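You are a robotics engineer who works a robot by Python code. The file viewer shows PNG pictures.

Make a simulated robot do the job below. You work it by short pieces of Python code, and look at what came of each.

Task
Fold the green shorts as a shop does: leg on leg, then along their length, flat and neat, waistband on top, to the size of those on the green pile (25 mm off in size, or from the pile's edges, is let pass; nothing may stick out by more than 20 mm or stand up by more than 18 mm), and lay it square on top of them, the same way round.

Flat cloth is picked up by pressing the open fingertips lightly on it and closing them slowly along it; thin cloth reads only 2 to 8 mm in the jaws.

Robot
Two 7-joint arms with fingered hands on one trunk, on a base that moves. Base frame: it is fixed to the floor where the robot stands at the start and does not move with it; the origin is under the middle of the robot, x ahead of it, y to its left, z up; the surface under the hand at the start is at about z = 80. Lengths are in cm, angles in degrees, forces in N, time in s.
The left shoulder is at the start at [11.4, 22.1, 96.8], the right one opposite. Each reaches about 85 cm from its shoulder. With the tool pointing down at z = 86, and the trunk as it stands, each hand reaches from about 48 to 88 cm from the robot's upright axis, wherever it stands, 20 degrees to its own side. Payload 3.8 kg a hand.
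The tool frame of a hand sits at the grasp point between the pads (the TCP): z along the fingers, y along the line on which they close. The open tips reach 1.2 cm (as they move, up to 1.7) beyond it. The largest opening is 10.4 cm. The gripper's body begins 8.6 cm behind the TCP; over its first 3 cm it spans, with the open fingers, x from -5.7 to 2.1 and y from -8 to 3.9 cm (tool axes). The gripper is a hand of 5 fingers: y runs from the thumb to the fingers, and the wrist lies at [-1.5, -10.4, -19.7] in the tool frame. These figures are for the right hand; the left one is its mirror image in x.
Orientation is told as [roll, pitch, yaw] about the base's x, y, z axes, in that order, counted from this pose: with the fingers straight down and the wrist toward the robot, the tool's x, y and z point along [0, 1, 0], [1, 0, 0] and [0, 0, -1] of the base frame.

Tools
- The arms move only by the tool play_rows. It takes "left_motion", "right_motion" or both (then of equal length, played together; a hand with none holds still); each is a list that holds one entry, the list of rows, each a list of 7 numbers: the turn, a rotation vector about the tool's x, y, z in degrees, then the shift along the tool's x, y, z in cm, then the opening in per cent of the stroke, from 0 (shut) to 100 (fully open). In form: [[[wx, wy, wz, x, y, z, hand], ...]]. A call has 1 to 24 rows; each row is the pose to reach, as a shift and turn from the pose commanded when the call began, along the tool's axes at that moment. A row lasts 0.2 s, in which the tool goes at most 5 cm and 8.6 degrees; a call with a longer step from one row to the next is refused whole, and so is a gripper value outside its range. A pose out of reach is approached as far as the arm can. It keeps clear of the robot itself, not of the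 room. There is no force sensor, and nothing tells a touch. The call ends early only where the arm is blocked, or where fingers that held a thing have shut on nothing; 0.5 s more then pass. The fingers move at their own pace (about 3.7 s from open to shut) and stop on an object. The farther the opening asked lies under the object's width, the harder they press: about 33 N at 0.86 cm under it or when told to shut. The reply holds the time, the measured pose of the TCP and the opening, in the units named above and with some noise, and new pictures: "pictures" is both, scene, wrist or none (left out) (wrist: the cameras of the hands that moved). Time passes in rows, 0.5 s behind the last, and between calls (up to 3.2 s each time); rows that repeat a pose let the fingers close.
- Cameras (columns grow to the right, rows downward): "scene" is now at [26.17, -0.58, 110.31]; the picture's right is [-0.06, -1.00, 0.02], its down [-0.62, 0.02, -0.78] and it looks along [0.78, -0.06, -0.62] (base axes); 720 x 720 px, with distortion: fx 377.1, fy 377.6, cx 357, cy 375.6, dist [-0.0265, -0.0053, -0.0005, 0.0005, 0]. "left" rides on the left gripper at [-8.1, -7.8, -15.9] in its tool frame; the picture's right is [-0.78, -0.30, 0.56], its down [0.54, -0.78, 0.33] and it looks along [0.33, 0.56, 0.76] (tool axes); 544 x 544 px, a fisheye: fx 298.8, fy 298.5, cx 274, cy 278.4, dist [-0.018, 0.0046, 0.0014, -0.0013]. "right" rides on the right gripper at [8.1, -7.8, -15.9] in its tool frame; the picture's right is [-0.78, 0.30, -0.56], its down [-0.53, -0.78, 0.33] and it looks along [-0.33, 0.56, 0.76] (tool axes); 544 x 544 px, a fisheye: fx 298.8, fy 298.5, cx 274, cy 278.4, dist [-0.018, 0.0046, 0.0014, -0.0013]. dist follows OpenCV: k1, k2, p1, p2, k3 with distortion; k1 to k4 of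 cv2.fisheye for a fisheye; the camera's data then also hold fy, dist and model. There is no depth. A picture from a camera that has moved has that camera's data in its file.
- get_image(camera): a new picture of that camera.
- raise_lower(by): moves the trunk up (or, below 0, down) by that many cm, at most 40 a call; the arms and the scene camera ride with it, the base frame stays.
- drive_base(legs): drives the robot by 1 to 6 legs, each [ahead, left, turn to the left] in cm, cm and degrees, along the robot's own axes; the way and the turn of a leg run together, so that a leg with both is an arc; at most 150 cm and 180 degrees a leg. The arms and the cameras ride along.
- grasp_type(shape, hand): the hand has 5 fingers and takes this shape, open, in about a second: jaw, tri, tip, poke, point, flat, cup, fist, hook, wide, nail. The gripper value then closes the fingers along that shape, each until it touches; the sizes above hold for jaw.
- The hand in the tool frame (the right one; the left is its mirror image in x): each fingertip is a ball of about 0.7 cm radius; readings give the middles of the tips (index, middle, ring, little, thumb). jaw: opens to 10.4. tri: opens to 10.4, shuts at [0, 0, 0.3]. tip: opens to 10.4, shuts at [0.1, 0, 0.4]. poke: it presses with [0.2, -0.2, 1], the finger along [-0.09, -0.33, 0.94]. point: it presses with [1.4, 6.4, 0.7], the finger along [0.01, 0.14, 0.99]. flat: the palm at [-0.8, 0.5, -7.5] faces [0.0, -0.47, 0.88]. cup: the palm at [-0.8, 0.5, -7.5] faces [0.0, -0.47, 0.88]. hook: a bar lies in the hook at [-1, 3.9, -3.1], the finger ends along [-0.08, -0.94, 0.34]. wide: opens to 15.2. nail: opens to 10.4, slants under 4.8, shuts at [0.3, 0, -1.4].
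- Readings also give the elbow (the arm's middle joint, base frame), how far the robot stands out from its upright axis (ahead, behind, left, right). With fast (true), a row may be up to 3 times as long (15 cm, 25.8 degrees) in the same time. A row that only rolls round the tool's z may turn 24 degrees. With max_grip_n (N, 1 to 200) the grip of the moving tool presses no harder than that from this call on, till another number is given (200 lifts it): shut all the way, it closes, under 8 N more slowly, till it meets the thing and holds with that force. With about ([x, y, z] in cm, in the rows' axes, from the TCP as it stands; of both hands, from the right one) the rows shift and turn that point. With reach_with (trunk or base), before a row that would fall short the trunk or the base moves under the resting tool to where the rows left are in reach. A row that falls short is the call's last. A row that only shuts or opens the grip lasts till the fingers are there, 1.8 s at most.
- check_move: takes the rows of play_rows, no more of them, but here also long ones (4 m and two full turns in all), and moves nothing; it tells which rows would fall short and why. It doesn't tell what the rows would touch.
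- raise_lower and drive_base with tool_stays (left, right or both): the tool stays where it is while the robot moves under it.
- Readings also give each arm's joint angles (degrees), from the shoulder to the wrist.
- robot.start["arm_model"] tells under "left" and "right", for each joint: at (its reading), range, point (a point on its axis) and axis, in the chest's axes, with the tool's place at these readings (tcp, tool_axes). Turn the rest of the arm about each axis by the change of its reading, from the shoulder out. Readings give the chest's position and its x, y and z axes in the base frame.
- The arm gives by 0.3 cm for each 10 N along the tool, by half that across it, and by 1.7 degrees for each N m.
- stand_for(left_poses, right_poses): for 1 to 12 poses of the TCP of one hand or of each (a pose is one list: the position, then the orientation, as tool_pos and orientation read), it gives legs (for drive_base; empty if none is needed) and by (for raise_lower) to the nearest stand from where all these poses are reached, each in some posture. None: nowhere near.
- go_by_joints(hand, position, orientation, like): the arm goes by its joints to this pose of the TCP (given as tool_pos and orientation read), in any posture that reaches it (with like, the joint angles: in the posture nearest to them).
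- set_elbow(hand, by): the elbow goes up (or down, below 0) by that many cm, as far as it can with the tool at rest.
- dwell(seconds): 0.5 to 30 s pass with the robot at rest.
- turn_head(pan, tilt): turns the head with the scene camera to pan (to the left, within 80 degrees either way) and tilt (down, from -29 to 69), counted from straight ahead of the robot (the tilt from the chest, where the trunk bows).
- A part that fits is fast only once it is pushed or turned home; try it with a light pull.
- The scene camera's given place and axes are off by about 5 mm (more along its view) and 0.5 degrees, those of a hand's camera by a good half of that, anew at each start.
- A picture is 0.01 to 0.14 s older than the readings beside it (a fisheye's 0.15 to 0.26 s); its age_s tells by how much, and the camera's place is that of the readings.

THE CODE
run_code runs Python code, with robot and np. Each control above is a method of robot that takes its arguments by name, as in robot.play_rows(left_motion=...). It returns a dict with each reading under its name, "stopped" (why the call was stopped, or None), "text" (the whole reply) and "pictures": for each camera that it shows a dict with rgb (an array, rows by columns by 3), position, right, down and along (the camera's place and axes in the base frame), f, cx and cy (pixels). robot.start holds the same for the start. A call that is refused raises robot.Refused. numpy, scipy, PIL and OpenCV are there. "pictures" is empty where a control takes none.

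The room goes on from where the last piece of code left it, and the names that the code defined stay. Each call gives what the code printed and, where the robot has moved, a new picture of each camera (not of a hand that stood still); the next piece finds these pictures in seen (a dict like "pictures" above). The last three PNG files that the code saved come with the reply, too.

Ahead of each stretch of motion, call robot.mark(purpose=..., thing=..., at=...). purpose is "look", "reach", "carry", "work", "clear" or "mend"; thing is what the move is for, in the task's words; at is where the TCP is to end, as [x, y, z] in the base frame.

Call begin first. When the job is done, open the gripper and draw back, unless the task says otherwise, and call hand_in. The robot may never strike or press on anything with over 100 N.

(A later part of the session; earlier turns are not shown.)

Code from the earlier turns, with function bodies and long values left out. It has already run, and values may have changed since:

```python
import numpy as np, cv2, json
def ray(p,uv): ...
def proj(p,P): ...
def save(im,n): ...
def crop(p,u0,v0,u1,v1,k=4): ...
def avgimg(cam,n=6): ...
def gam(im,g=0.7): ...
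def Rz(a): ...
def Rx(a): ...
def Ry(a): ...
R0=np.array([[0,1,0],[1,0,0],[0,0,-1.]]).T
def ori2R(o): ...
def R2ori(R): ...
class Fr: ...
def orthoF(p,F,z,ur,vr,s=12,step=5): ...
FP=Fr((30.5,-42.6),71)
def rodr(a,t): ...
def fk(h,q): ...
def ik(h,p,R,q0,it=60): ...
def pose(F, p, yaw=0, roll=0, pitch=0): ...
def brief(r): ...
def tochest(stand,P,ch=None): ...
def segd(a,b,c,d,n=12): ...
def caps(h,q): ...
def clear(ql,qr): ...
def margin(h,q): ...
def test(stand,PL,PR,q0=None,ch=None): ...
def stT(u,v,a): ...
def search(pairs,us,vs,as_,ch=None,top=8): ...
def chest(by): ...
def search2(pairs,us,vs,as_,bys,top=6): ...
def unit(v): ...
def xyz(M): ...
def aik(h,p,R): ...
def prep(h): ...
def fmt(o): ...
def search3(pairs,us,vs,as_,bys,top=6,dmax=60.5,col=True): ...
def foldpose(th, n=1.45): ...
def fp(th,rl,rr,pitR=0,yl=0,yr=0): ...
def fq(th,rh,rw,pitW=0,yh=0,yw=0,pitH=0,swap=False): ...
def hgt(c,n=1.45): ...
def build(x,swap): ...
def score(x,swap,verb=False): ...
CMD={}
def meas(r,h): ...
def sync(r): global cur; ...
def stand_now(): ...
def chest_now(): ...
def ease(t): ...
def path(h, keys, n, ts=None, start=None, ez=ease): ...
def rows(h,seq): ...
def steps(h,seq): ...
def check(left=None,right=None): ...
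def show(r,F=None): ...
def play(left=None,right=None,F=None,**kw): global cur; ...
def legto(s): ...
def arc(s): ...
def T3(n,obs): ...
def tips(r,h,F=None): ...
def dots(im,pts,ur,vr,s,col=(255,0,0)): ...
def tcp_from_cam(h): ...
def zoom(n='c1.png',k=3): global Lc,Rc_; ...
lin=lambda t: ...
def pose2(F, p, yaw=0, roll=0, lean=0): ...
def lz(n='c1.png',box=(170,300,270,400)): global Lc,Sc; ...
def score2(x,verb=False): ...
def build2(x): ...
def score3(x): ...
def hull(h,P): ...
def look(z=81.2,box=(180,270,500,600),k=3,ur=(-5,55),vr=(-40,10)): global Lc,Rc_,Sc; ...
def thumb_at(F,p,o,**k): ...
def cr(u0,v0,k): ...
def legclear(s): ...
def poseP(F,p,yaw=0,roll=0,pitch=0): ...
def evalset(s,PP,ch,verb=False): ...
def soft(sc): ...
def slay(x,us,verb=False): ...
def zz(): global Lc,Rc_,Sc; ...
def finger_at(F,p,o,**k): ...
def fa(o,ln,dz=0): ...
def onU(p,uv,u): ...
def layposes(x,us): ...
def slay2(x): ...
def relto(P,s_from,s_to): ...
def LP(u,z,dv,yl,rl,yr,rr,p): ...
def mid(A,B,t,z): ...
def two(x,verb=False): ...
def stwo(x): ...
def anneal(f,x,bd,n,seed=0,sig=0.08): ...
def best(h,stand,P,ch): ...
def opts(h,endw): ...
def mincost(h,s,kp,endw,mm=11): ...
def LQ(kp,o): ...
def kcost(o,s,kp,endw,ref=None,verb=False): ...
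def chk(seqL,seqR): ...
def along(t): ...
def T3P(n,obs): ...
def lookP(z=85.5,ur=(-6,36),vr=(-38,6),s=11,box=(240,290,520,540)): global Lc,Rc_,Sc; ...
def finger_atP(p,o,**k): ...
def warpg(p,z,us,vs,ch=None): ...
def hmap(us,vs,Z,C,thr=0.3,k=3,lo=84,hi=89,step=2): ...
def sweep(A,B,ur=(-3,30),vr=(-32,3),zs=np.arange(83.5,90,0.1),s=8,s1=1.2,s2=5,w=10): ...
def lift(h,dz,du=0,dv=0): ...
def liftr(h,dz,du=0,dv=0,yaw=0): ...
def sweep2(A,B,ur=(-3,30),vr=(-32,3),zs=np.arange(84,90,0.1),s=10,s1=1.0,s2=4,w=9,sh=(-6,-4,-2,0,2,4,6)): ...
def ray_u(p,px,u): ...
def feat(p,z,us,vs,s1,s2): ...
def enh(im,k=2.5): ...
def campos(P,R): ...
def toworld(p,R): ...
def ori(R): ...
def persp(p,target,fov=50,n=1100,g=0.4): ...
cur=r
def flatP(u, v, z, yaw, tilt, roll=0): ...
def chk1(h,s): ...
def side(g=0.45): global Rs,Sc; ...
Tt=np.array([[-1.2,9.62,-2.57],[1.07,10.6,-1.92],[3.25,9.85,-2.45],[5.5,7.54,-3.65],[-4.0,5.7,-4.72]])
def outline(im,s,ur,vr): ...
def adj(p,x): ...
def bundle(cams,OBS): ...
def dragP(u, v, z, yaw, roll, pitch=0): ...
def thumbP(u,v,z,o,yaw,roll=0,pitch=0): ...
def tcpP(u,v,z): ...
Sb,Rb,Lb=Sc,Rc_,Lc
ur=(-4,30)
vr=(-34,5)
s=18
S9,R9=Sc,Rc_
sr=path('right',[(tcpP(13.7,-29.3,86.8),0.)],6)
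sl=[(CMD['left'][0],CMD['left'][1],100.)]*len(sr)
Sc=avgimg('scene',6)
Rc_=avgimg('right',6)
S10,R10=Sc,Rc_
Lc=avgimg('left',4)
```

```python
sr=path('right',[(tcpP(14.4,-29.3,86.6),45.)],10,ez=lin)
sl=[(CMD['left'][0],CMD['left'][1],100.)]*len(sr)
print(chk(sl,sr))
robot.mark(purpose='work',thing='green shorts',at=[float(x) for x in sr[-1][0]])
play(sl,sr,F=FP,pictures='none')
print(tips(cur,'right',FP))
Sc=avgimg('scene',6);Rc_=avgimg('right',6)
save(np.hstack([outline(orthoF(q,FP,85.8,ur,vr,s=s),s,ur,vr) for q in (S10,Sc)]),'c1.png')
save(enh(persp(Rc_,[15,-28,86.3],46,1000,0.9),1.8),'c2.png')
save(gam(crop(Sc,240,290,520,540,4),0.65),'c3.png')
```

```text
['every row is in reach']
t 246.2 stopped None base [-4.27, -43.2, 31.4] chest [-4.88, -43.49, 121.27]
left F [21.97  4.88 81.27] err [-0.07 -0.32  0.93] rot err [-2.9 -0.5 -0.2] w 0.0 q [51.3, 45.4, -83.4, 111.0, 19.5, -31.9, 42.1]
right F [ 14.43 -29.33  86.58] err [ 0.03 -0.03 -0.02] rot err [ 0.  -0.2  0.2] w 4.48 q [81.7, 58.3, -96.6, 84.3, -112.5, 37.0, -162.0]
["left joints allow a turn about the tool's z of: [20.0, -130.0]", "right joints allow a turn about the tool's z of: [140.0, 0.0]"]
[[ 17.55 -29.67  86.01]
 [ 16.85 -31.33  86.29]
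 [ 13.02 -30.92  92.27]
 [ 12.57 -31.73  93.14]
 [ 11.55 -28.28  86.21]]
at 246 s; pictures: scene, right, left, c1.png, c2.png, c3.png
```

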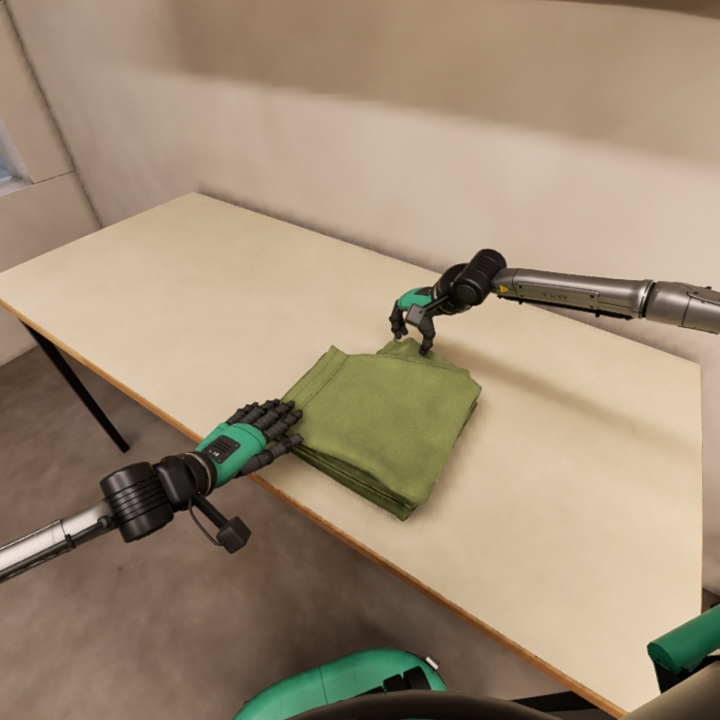

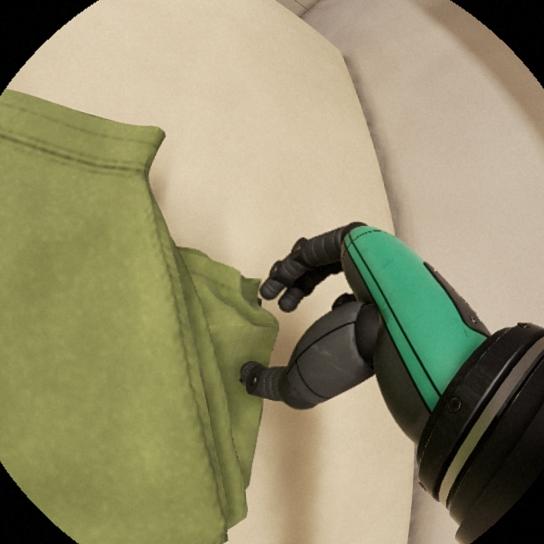

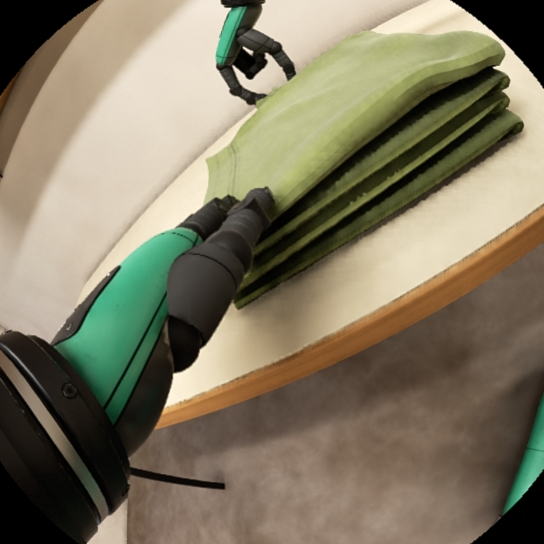

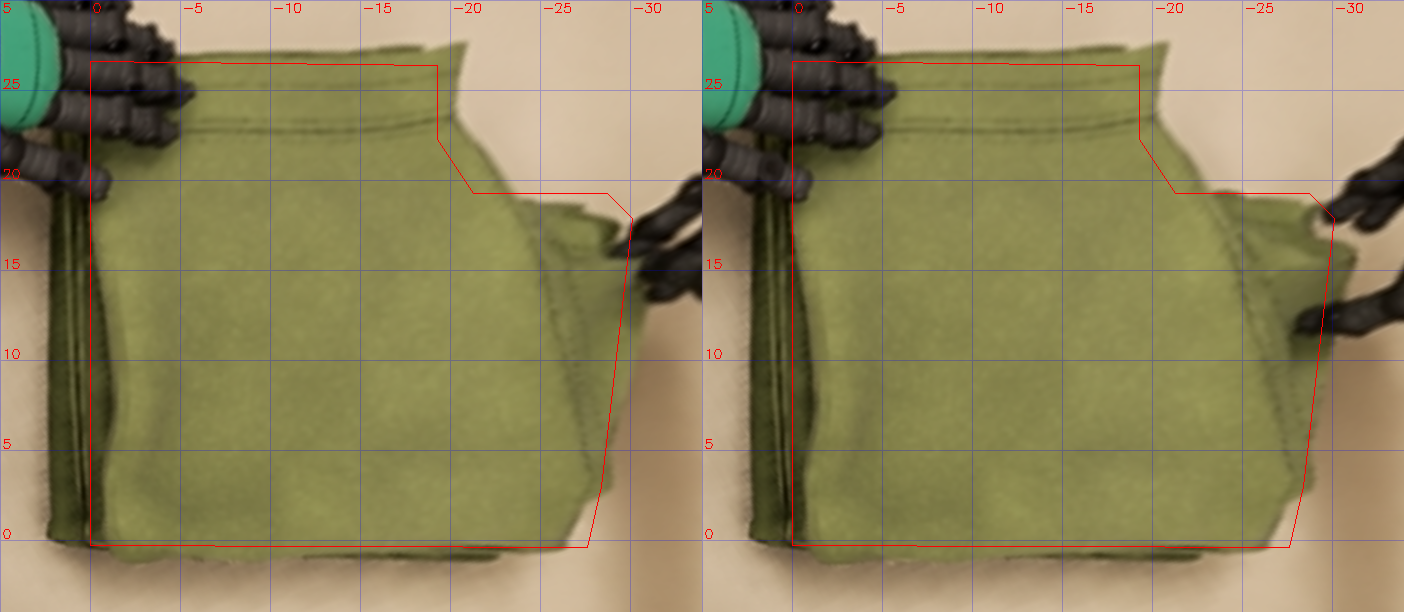

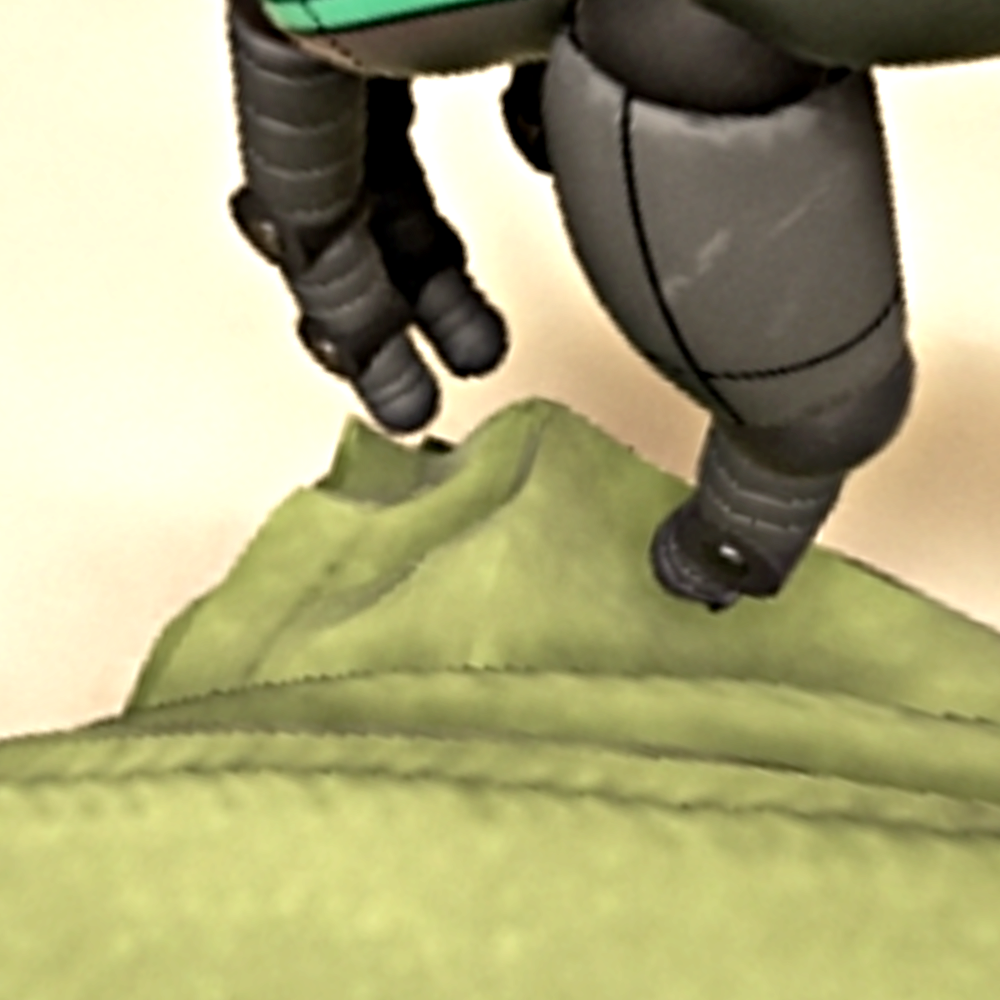

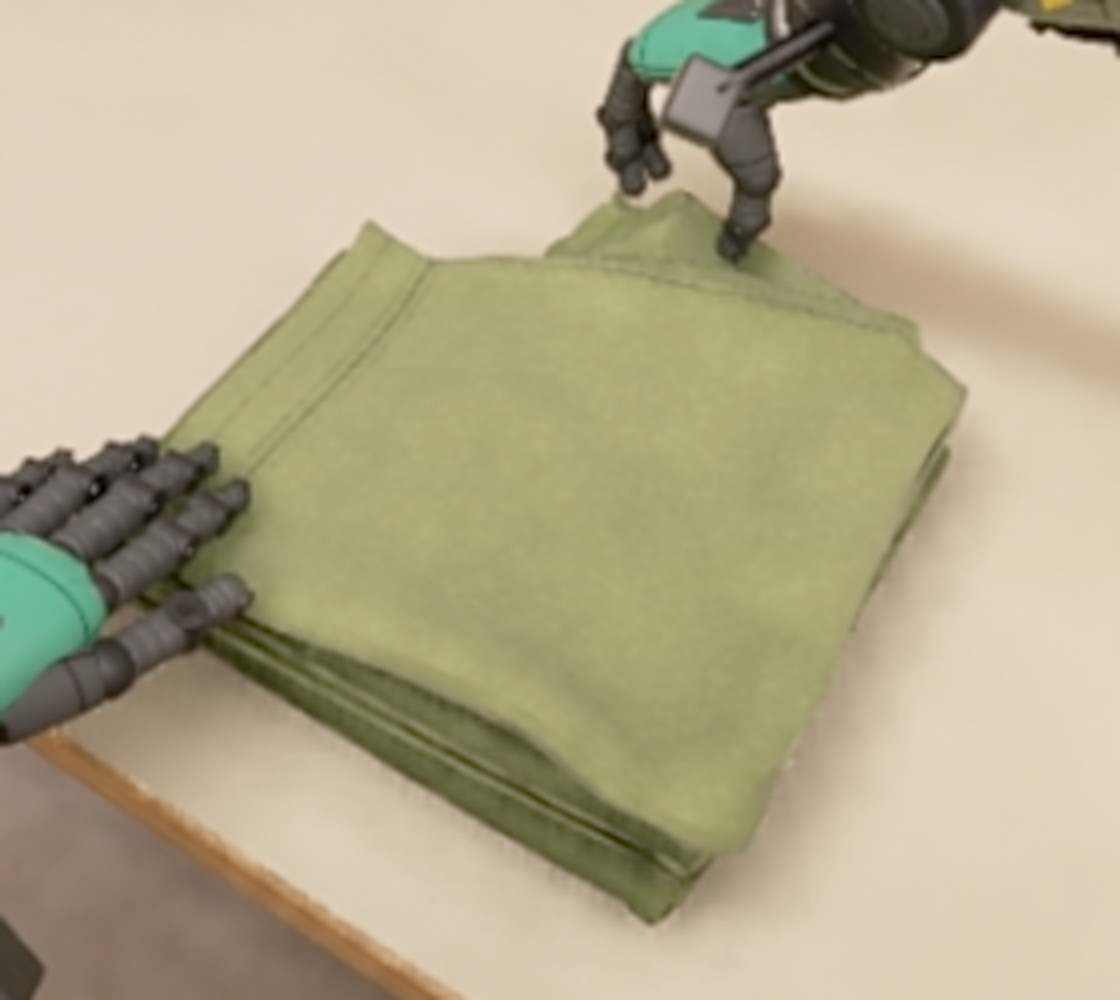

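```python
def ppx(p,target,fov,n):
    C=np.array(p['position']);f=FP.w(target)-C;f/=np.linalg.norm(f);r_=np.cross(f,[0,0,1]);r_/=np.linalg.norm(r_);d=np.cross(f,r_)
    t=np.tan(np.radians(fov/2))
    def g(x,y):
        X=(x/(n-1)*2-1)*t;Y=(y/(n-1)*2-1)*t
        return tuple(proj(p,(C+20*(f+X*r_+Y*d))[None])[0])
    return g
Lc=avgimg('left',6)
gR=ppx(Rc_,[15,-28,86.3],46,1000);gS=cr(240,290,4)
save(persp(Lc,[15,-28,86.3],20,1000,0.7),'c1.png')
save(persp(Sc,[15,-28,86.3],14,1000,0.7),'c2.png')
save(persp(Lc,[8,-1,86.3],60,1100,0.6),'c3.png')
```

```text
at 246 s; pictures: c1.png, c2.png, c3.png
```

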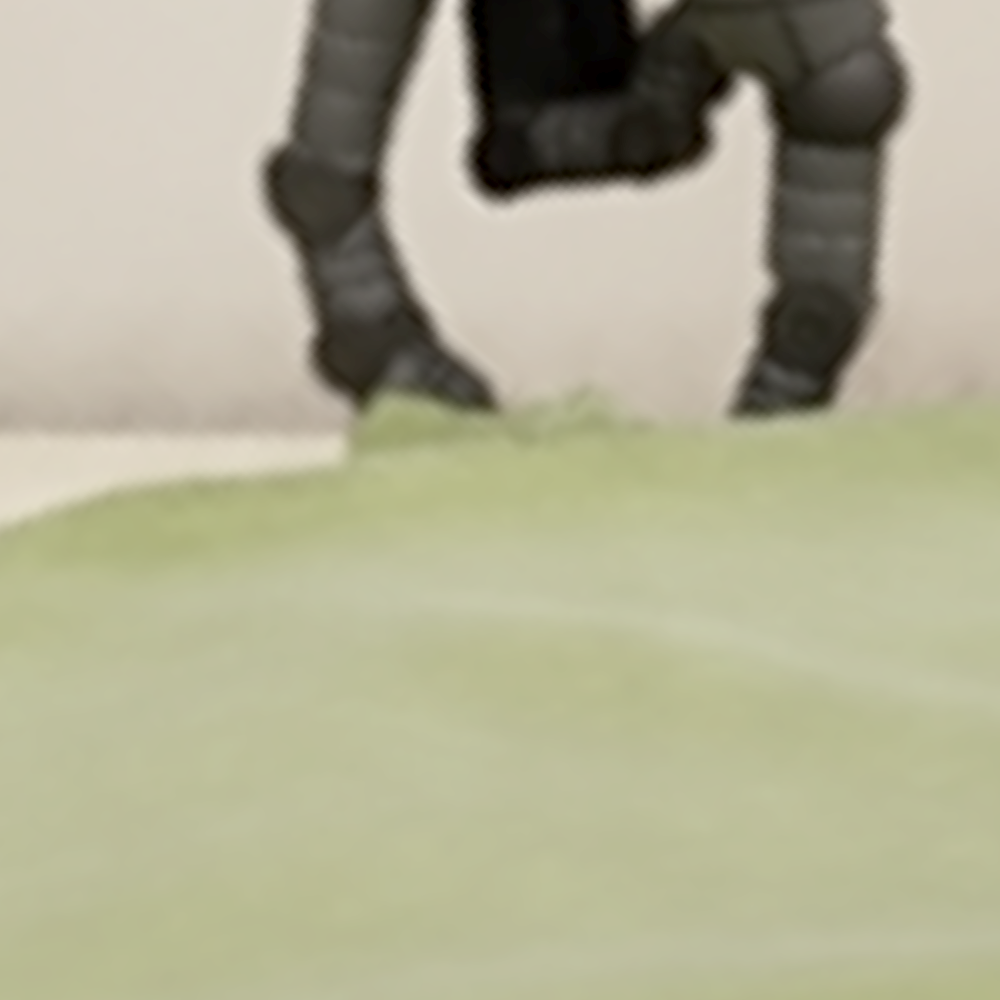

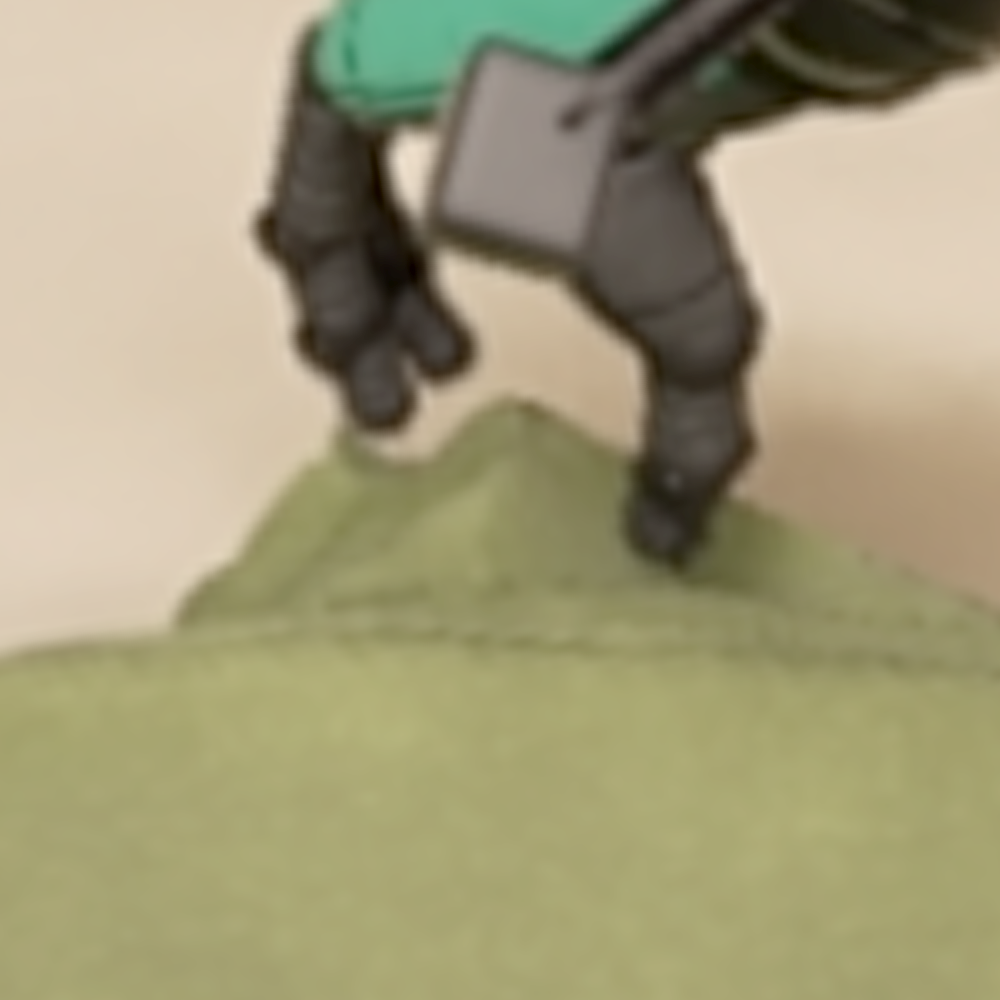

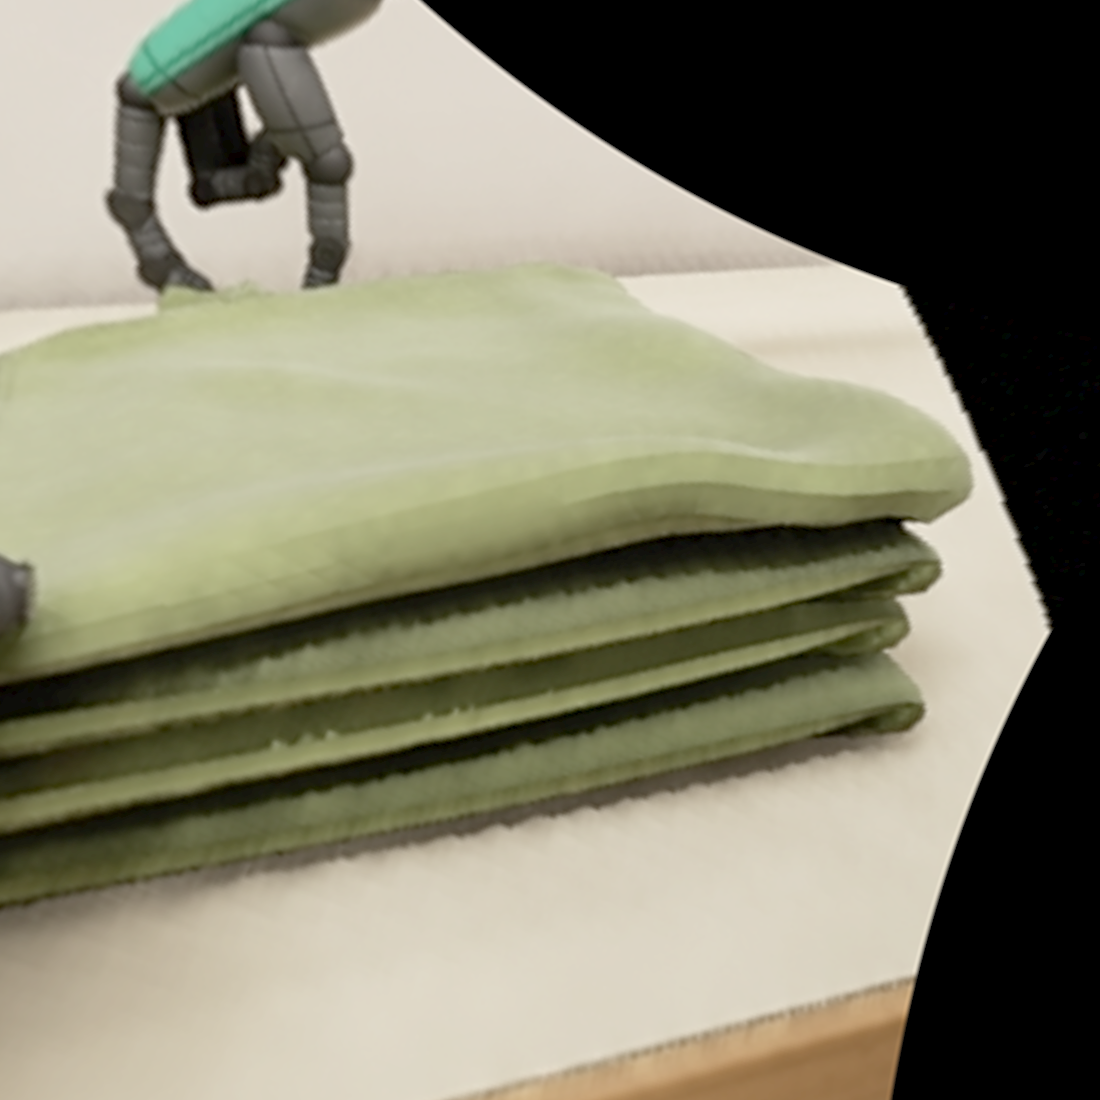

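```python
gL=ppx(Lc,[15,-28,86.3],20,1000);gS2=ppx(Sc,[15,-28,86.3],14,1000)
T3P('ridge',[(Rc_,gR(537,398)),(Sc,gS2(515,398)),(Lc,gL(580,392))])
T3P('ridge RS',[(Rc_,gR(537,398)),(Sc,gS2(515,398))])
T3P('corner',[(Rc_,gR(355,417)),(Sc,gS2(340,428)),(Lc,gL(385,392))])
T3P('corner RS',[(Rc_,gR(355,417)),(Sc,gS2(340,428))])
T3P('index',[(Rc_,gR(400,392)),(Sc,gS2(380,398))])
T3P('thumb',[(Rc_,gR(690,565)),(Sc,gS2(660,525))])
gL3=ppx(Lc,[8,-1,86.3],60,1100)
T3P('near hump bottom',[(Lc,gL3(665,535)),(Sc,gS(520,738))])
for nm,xy in [('top',(660,440)),('shoulder',(660,485)),('under',(665,535)),('corner top',(900,400)),('valley',(800,465))]:
    o=np.array(Lc['position']);d=ray(Lc,gL3(*xy))[0];ol=FP.l(o);dl=FP.R.T@d
    print(nm,[ (ol+dl*(v-ol[1])/dl[1]).round(2).tolist() for v in (0,-1,-2,-3)])
```

```text
ridge [ 14.41 -28.46  88.24] [0.25, 0.49, 0.72]
ridge RS [ 14.7  -28.37  88.48] [0.14, 0.14]
corner [ 17.07 -26.98  88.23] [0.26, 0.5, 0.36]
corner RS [ 18.25 -28.86  86.17] [0.22, 0.22]
index [ 17.43 -28.97  87.04] [0.27, 0.27]
thumb [ 11.71 -27.18  87.41] [0.0, 0.0]
near hump bottom [6.44e+00 4.00e-02 8.72e+01] [0.58, 0.58]
top [[6.08, 0.0, 88.8], [5.64, -1.0, 88.45], [5.21, -2.0, 88.1], [4.78, -3.0, 87.76]]
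shoulder [[6.03, 0.0, 87.87], [5.59, -1.0, 87.47], [5.16, -2.0, 87.06], [4.72, -3.0, 86.66]]
under [[5.86, 0.0, 86.78], [5.42, -1.0, 86.31], [4.97, -2.0, 85.84], [4.53, -3.0, 85.37]]
corner top [[0.79, 0.0, 89.17], [0.03, -1.0, 88.85], [-0.73, -2.0, 88.53], [-1.48, -3.0, 88.2]]
valley [[2.95, 0.0, 87.98], [2.33, -1.0, 87.58], [1.7, -2.0, 87.19], [1.07, -3.0, 86.79]]
at 246 s; pictures: none, as the robot has not moved
```

```python
tp=tips(cur,'right',FP)
im=persp(Lc,[15,-28,86.3],20,1000,0.7)
def topersp(p,target,fov,n,X):
    C=np.array(p['position']);f=FP.w(target)-C;f/=np.linalg.norm(f);r_=np.cross(f,[0,0,1]);r_/=np.linalg.norm(r_);d=np.cross(f,r_)
    t=np.tan(np.radians(fov/2));D=FP.w(X)-C
    return np.c_[((D@r_)/(D@f)/t+1)/2*(n-1),((D@d)/(D@f)/t+1)/2*(n-1)]
px=topersp(Lc,[15,-28,86.3],20,1000,tp);print(px)
for x,y in px: cv2.circle(im,(int(x),int(y)),40,(255,0,0),1)
save(im,'c1.png')
im=persp(Lc,[8,-1,86.3],60,1100,0.6)
for z in (80,84.6,86.7):
    px=topersp(Lc,[8,-1,86.3],60,1100,np.array([[u,0,z] for u in (-0.4,5,10,15)]))
    cv2.polylines(im,[px.astype(np.int32)],False,(255,0,0),1)
    for x,y in px: cv2.circle(im,(int(x),int(y)),4,(255,0,0),1)
save(im,'c2.png')
im=persp(Rc_,[15,-28,86.3],46,1000,0.9)
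for x,y in topersp(Rc_,[15,-28,86.3],46,1000,tp): cv2.circle(im,(int(x),int(y)),40,(255,0,0),1)
save(im,'c3.png')
```

```text
[[349.63769311 497.38189321]
 [399.56313863 464.12822501]
 [627.00506695 112.4941332 ]
 [654.30691119  57.8394152 ]
 [716.48447456 503.55676804]]
at 246 s; pictures: c1.png, c2.png, c3.png
```

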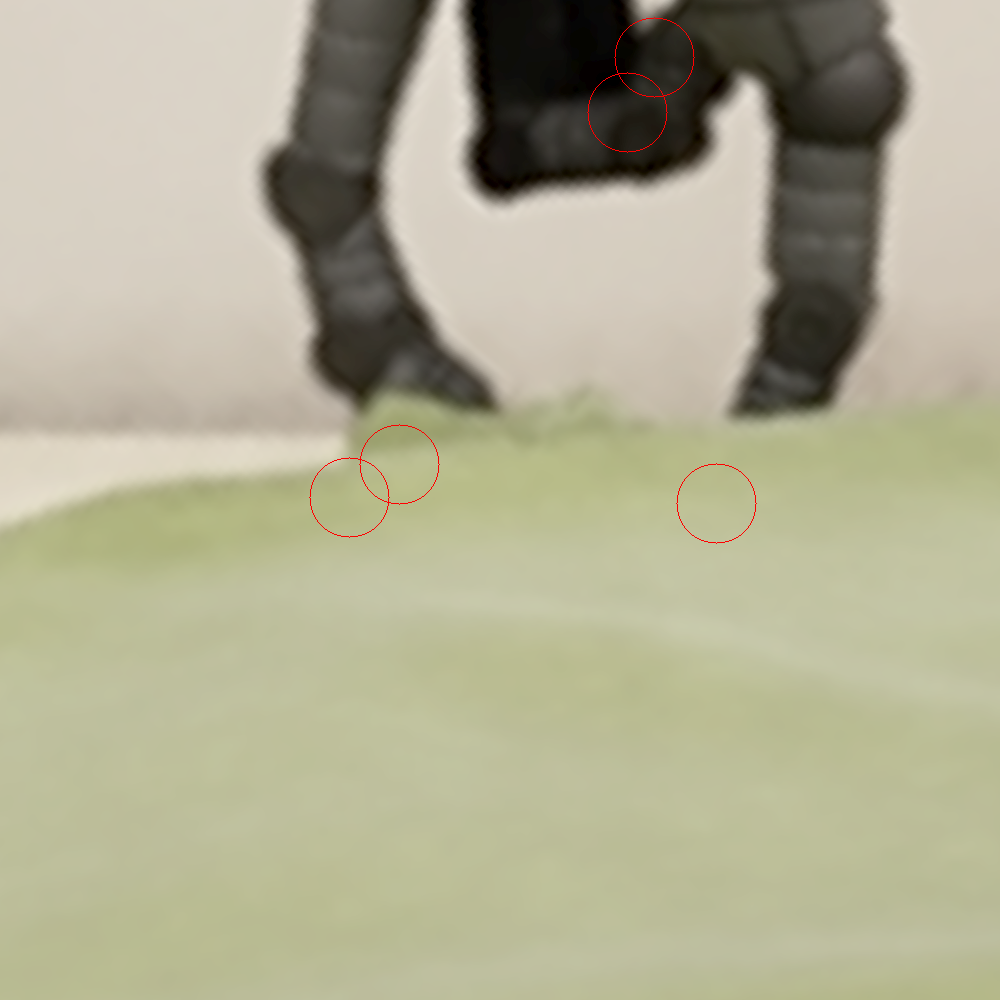

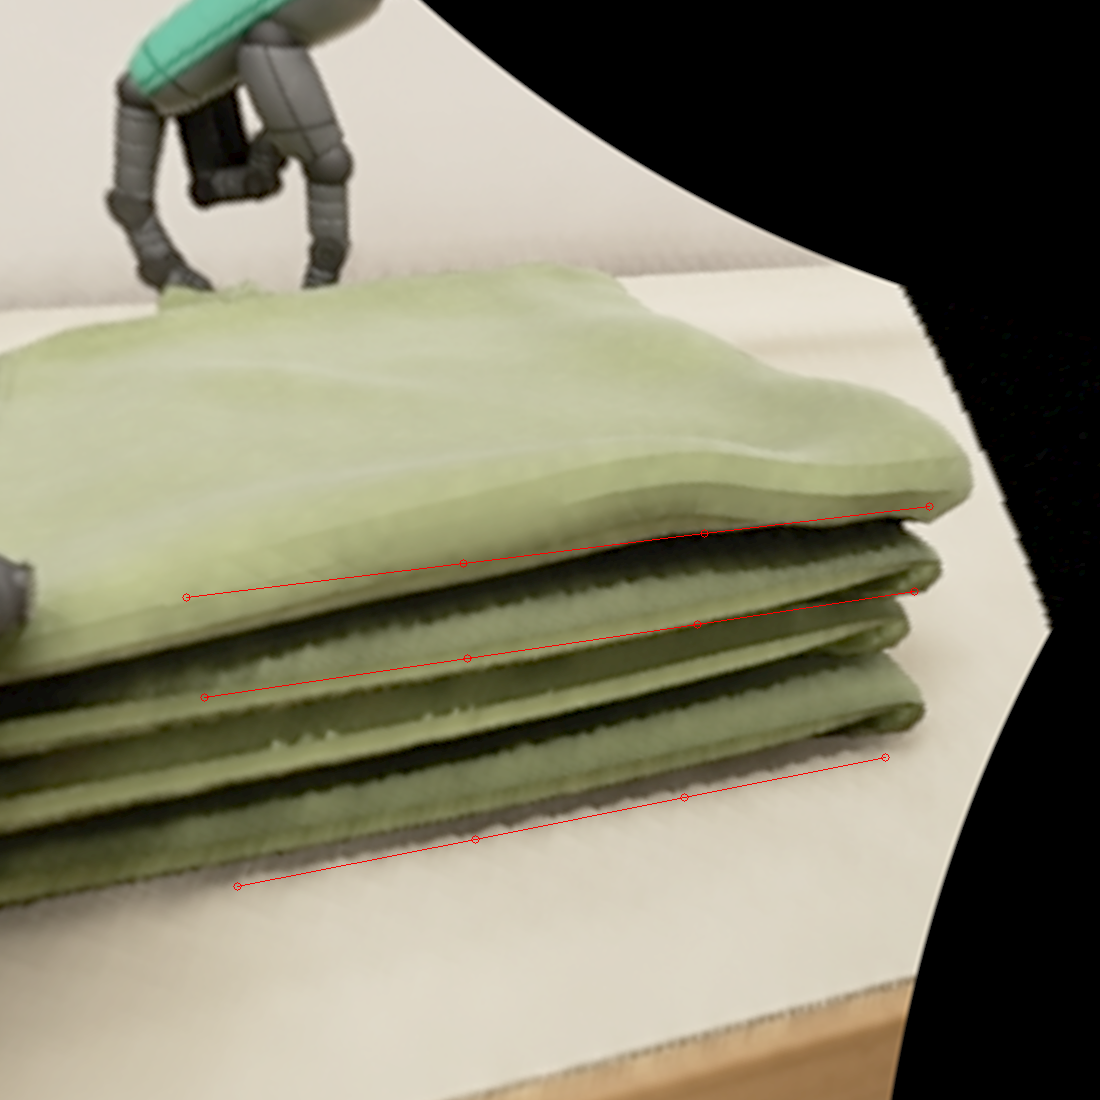

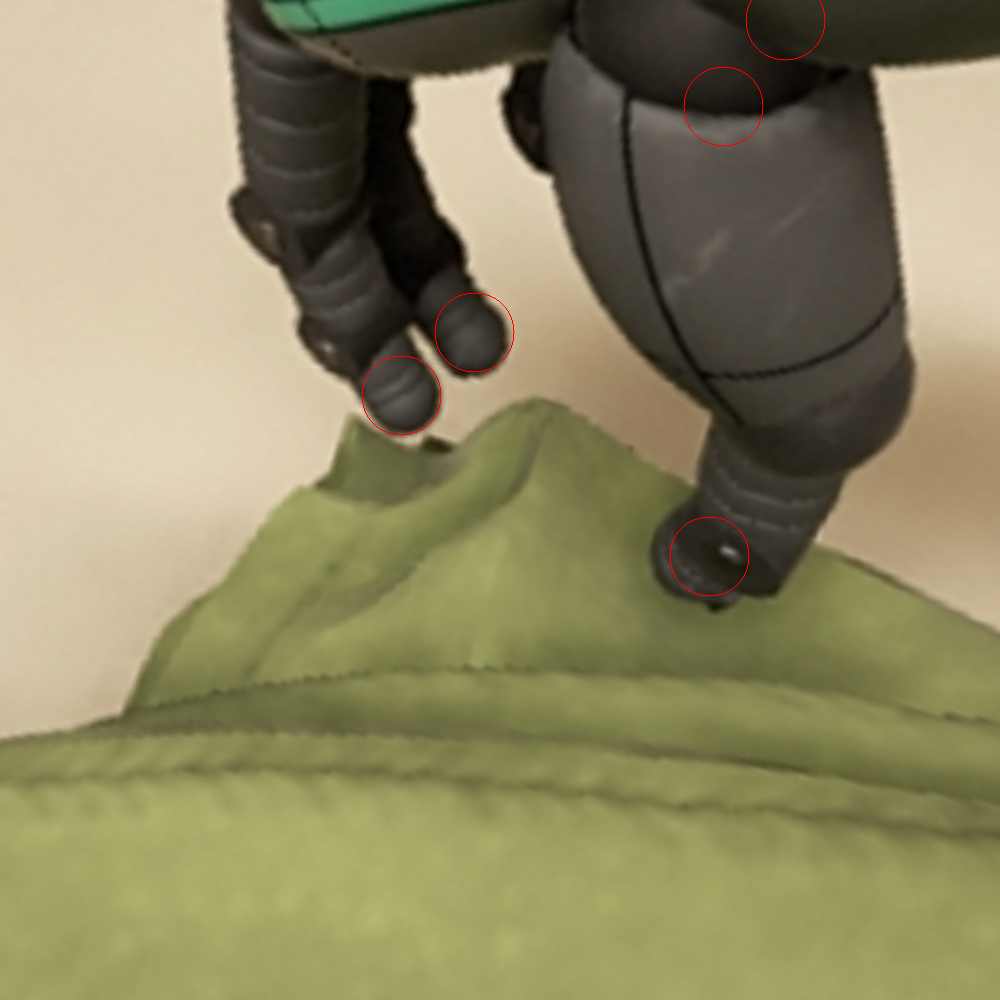

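```python
def tcpY(u,v,z,yaw,roll=-6): return FP.w([u,v,z]),FP.R@Rz(yaw)@Rx(roll)@R0
def tipsP(P): return FP.l(P[0]+Tt@P[1].T).round(1).tolist()
print(np.array(Tt).round(2))
for yaw in (-90,-105,-115,-125):
    sl=path('left',[(flatP(23.2,-4.6,89.5,-88,15),100.),(flatP(13,-4,91,(yaw-88)/2,14),100.),(flatP(3.2,-3.4,89.7,yaw,12),100.),(flatP(2.9,-3.4,85.0,yaw,12),100.)],20,ts=[.2,.5,.8,1])
    sr=path('right',[(tcpY(14.4,-29.5,90,-23),50.),(tcpY(14.4,-32,98,-32),70.)],20,ts=[.35,1])
    print(yaw,chk(sl,sr),tipsP(sl[-1]))
```

```text
[[-1.2   9.62 -2.57]
 [ 1.07 10.6  -1.92]
 [ 3.25  9.85 -2.45]
 [ 5.5   7.54 -3.65]
 [-4.    5.7  -4.72]]
-90 ['every row is in reach'] [[0.6, -2.3, 85.4], [2.9, -3.4, 85.0], [5.1, -2.5, 85.3], [7.3, 0.0, 85.8], [-2.2, 2.1, 86.3]]
-105 ['every row is in reach'] [[1.0, -1.7, 85.4], [2.9, -3.4, 85.0], [5.2, -3.1, 85.3], [8.1, -1.2, 85.8], [-0.6, 3.2, 86.3]]
-115 ['every row is in reach'] [[1.3, -1.4, 85.4], [2.9, -3.4, 85.0], [5.2, -3.5, 85.3], [8.4, -2.2, 85.8], [0.6, 3.7, 86.3]]
-125 ['every row is in reach'] [[1.7, -1.2, 85.4], [2.9, -3.4, 85.0], [5.2, -3.9, 85.3], [8.5, -3.1, 85.8], [1.9, 4.0, 86.3]]
at 246 s; pictures: scene
```

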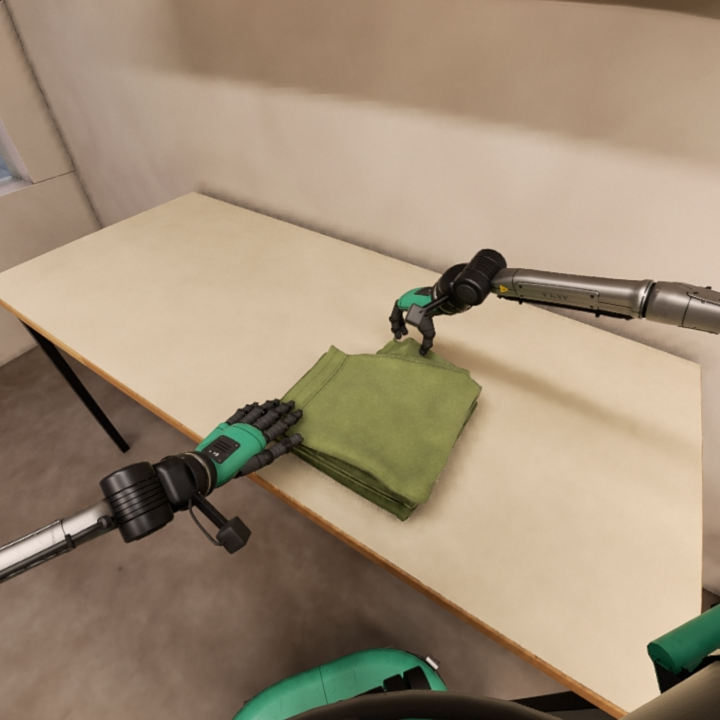

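```python
yaw=-100
sl=path('left',[(flatP(23.2,-4.6,89.5,-88,15),100.),(flatP(13,-4,91,(yaw-88)/2,14),100.),(flatP(3.9,-3.6,89.7,yaw,12),100.),(flatP(3.6,-3.6,84.8,yaw,12),100.)],20,ts=[.2,.47,.74,1])
sr=path('right',[(tcpY(14.4,-29.5,90,-23),50.),(tcpY(14.4,-32,98,-32),70.)],20,ts=[.35,1])
sl+= [sl[-1]]*3; sr+=[sr[-1]]*3
print(chk(sl,sr))
robot.mark(purpose='work',thing='green shorts',at=[float(x) for x in sl[-1][0]])
play(sl,sr,F=FP,pictures='none')
print(tips(cur,'left',FP))
lookP(z=86.2)
save(persp(Lc,[10,-18,86.3],70,1100,0.6),'c3.png')
```

```text
['every row is in reach']
t 251.3 stopped None base [-4.27, -43.2, 31.4] chest [-4.87, -43.41, 121.24]
left F [ 4.15  5.98 80.76] err [-0.07 -0.12  0.73] rot err [-2.6  0.2 -0. ] w 0.0 q [43.2, 35.6, -90.8, 120.3, 1.8, -39.1, 45.8]
right F [ 14.43 -31.99  97.92] err [ 0.03  0.01 -0.08] rot err [0.1 0.2 0.1] w 7.29 q [93.4, 59.9, -93.7, 86.2, -110.0, 52.7, -156.0]
["left joints allow a turn about the tool's z of: [320.0, -110.0]", "right joints allow a turn about the tool's z of: [120.0, -10.0]"]
[[ 1.39 -2.11 86.97]
 [ 3.54 -3.6  86.52]
 [ 5.91 -2.98 86.46]
 [ 8.5  -0.94 86.61]
 [-0.45  2.95 86.99]]
at 251 s; pictures: scene, right, left, c1.png, c2.png, c3.png
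```

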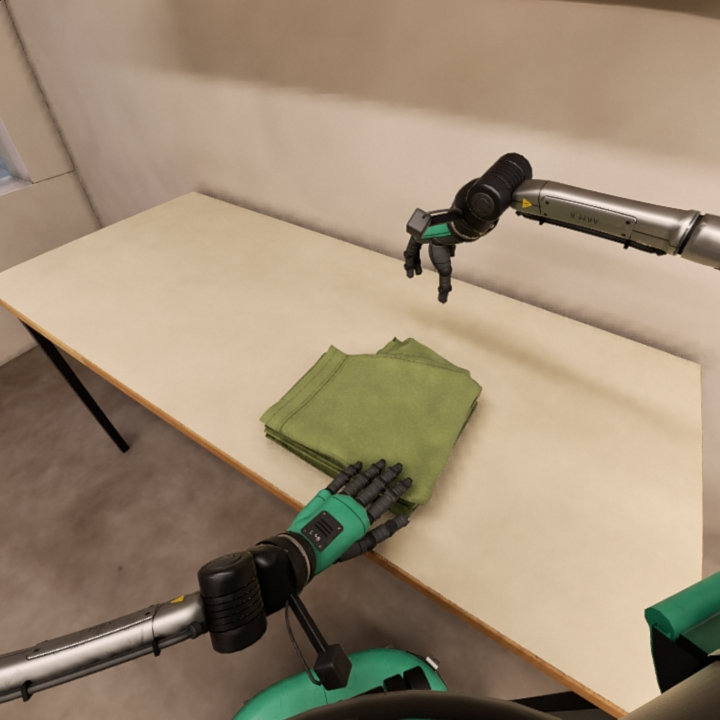

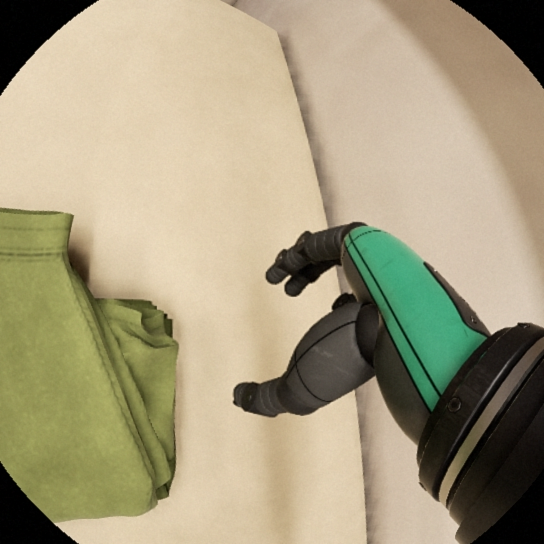

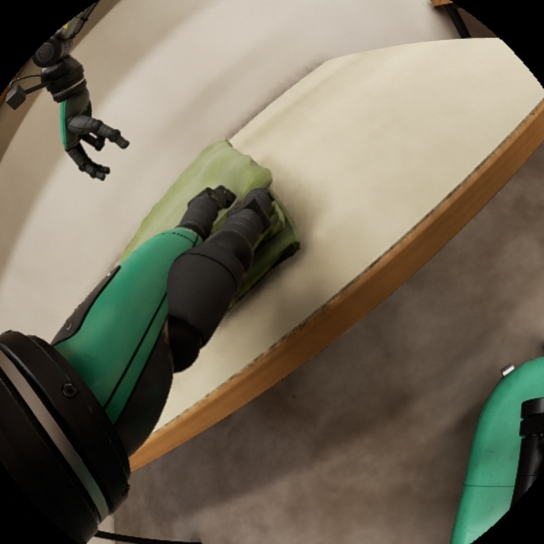

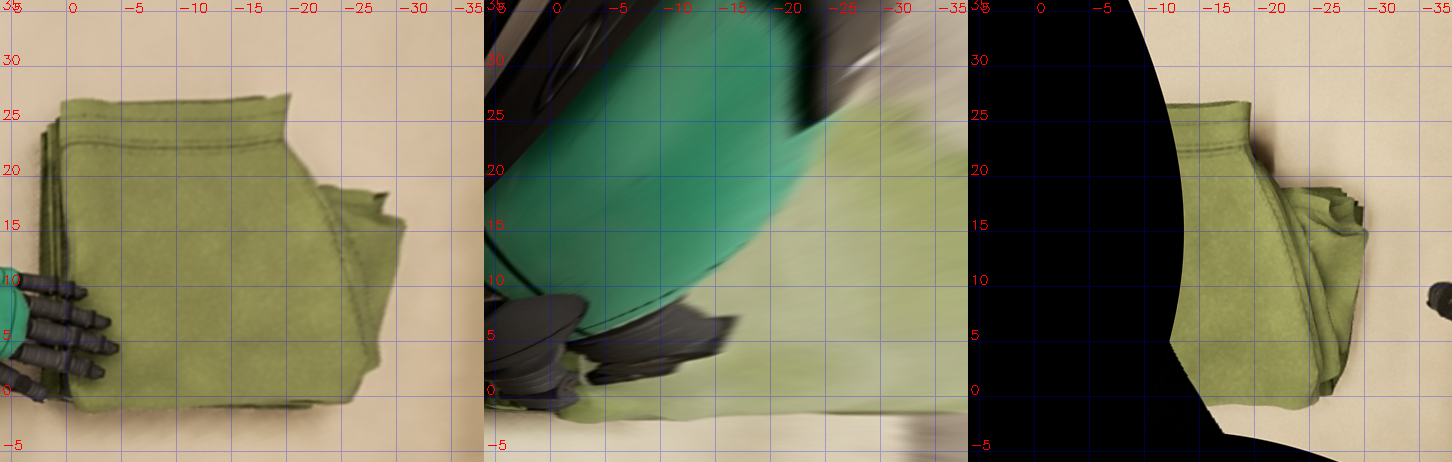

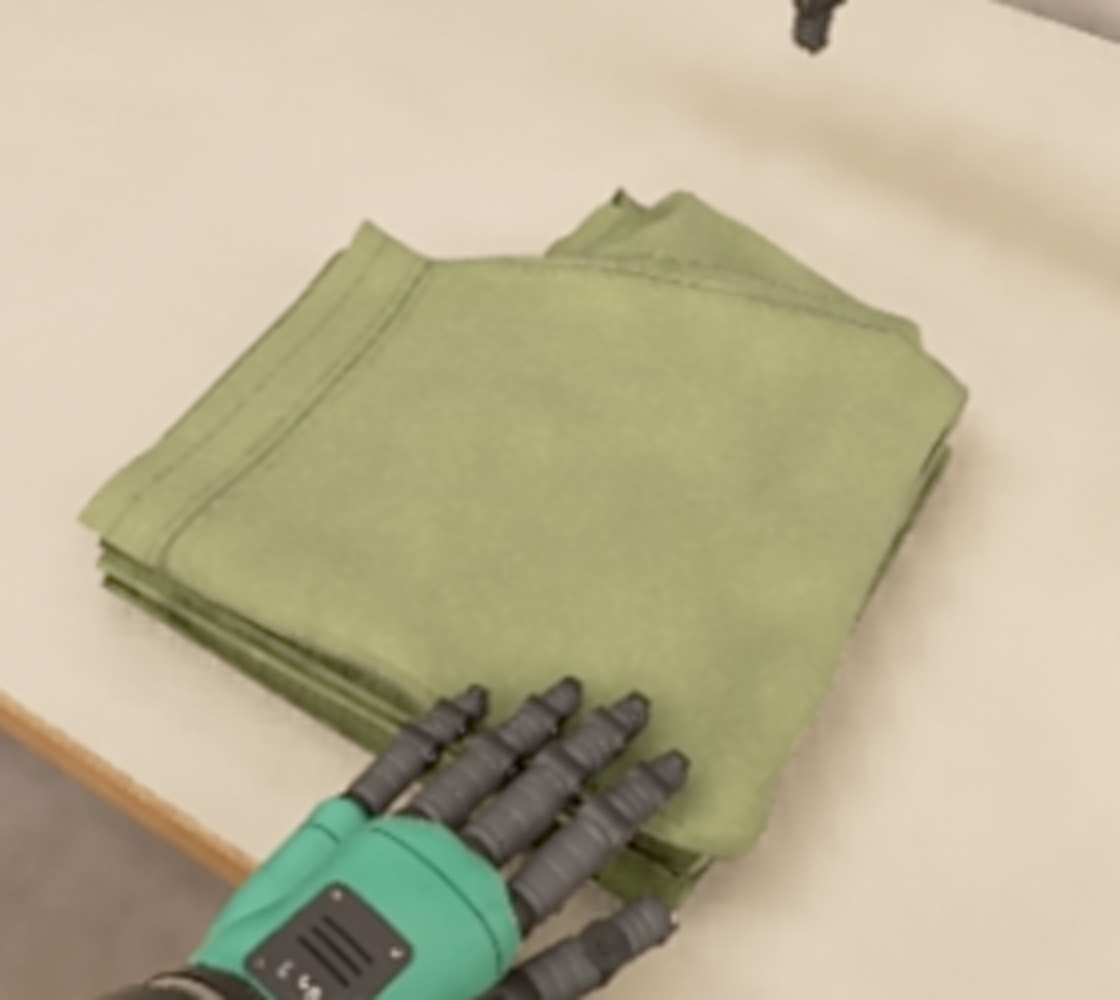

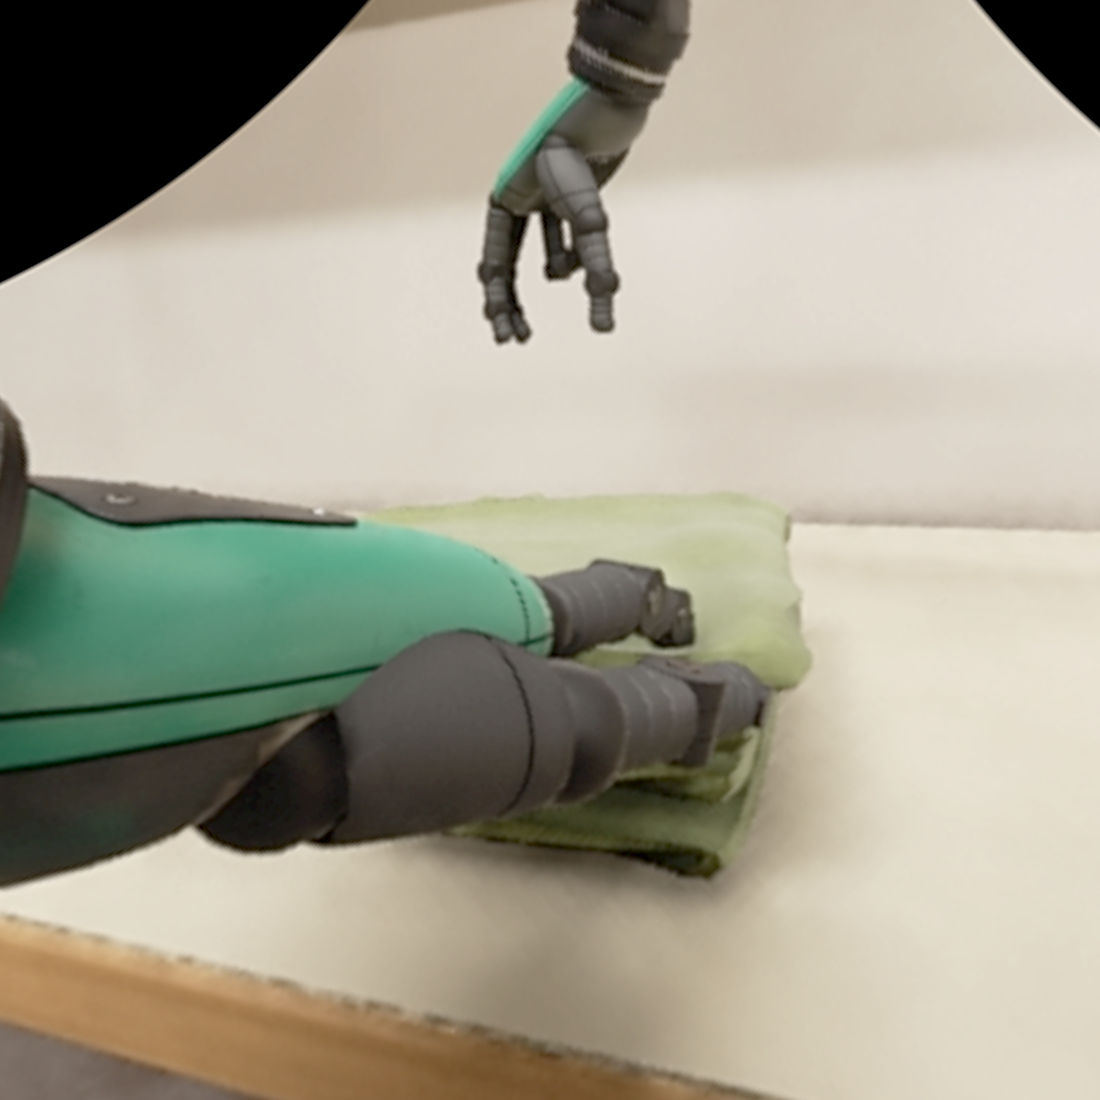

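```python
Rc_=avgimg('right',8);Sc=avgimg('scene',8)
ur2=(-3,28);vr2=(-34,-14)
save(np.hstack([enh(orthoF(Rc_,FP,86.0,ur2,vr2,s=34,step=2),1.6),enh(orthoF(Sc,FP,86.0,ur2,vr2,s=34,step=2),1.6)]),'c1.png')
print(FP.l(np.array(Rc_['position'])))
R11,S11=Rc_,Sc
```

```text
[ 12.95160563 -19.70703711 112.93      ]
at 251 s; pictures: c1.png
```

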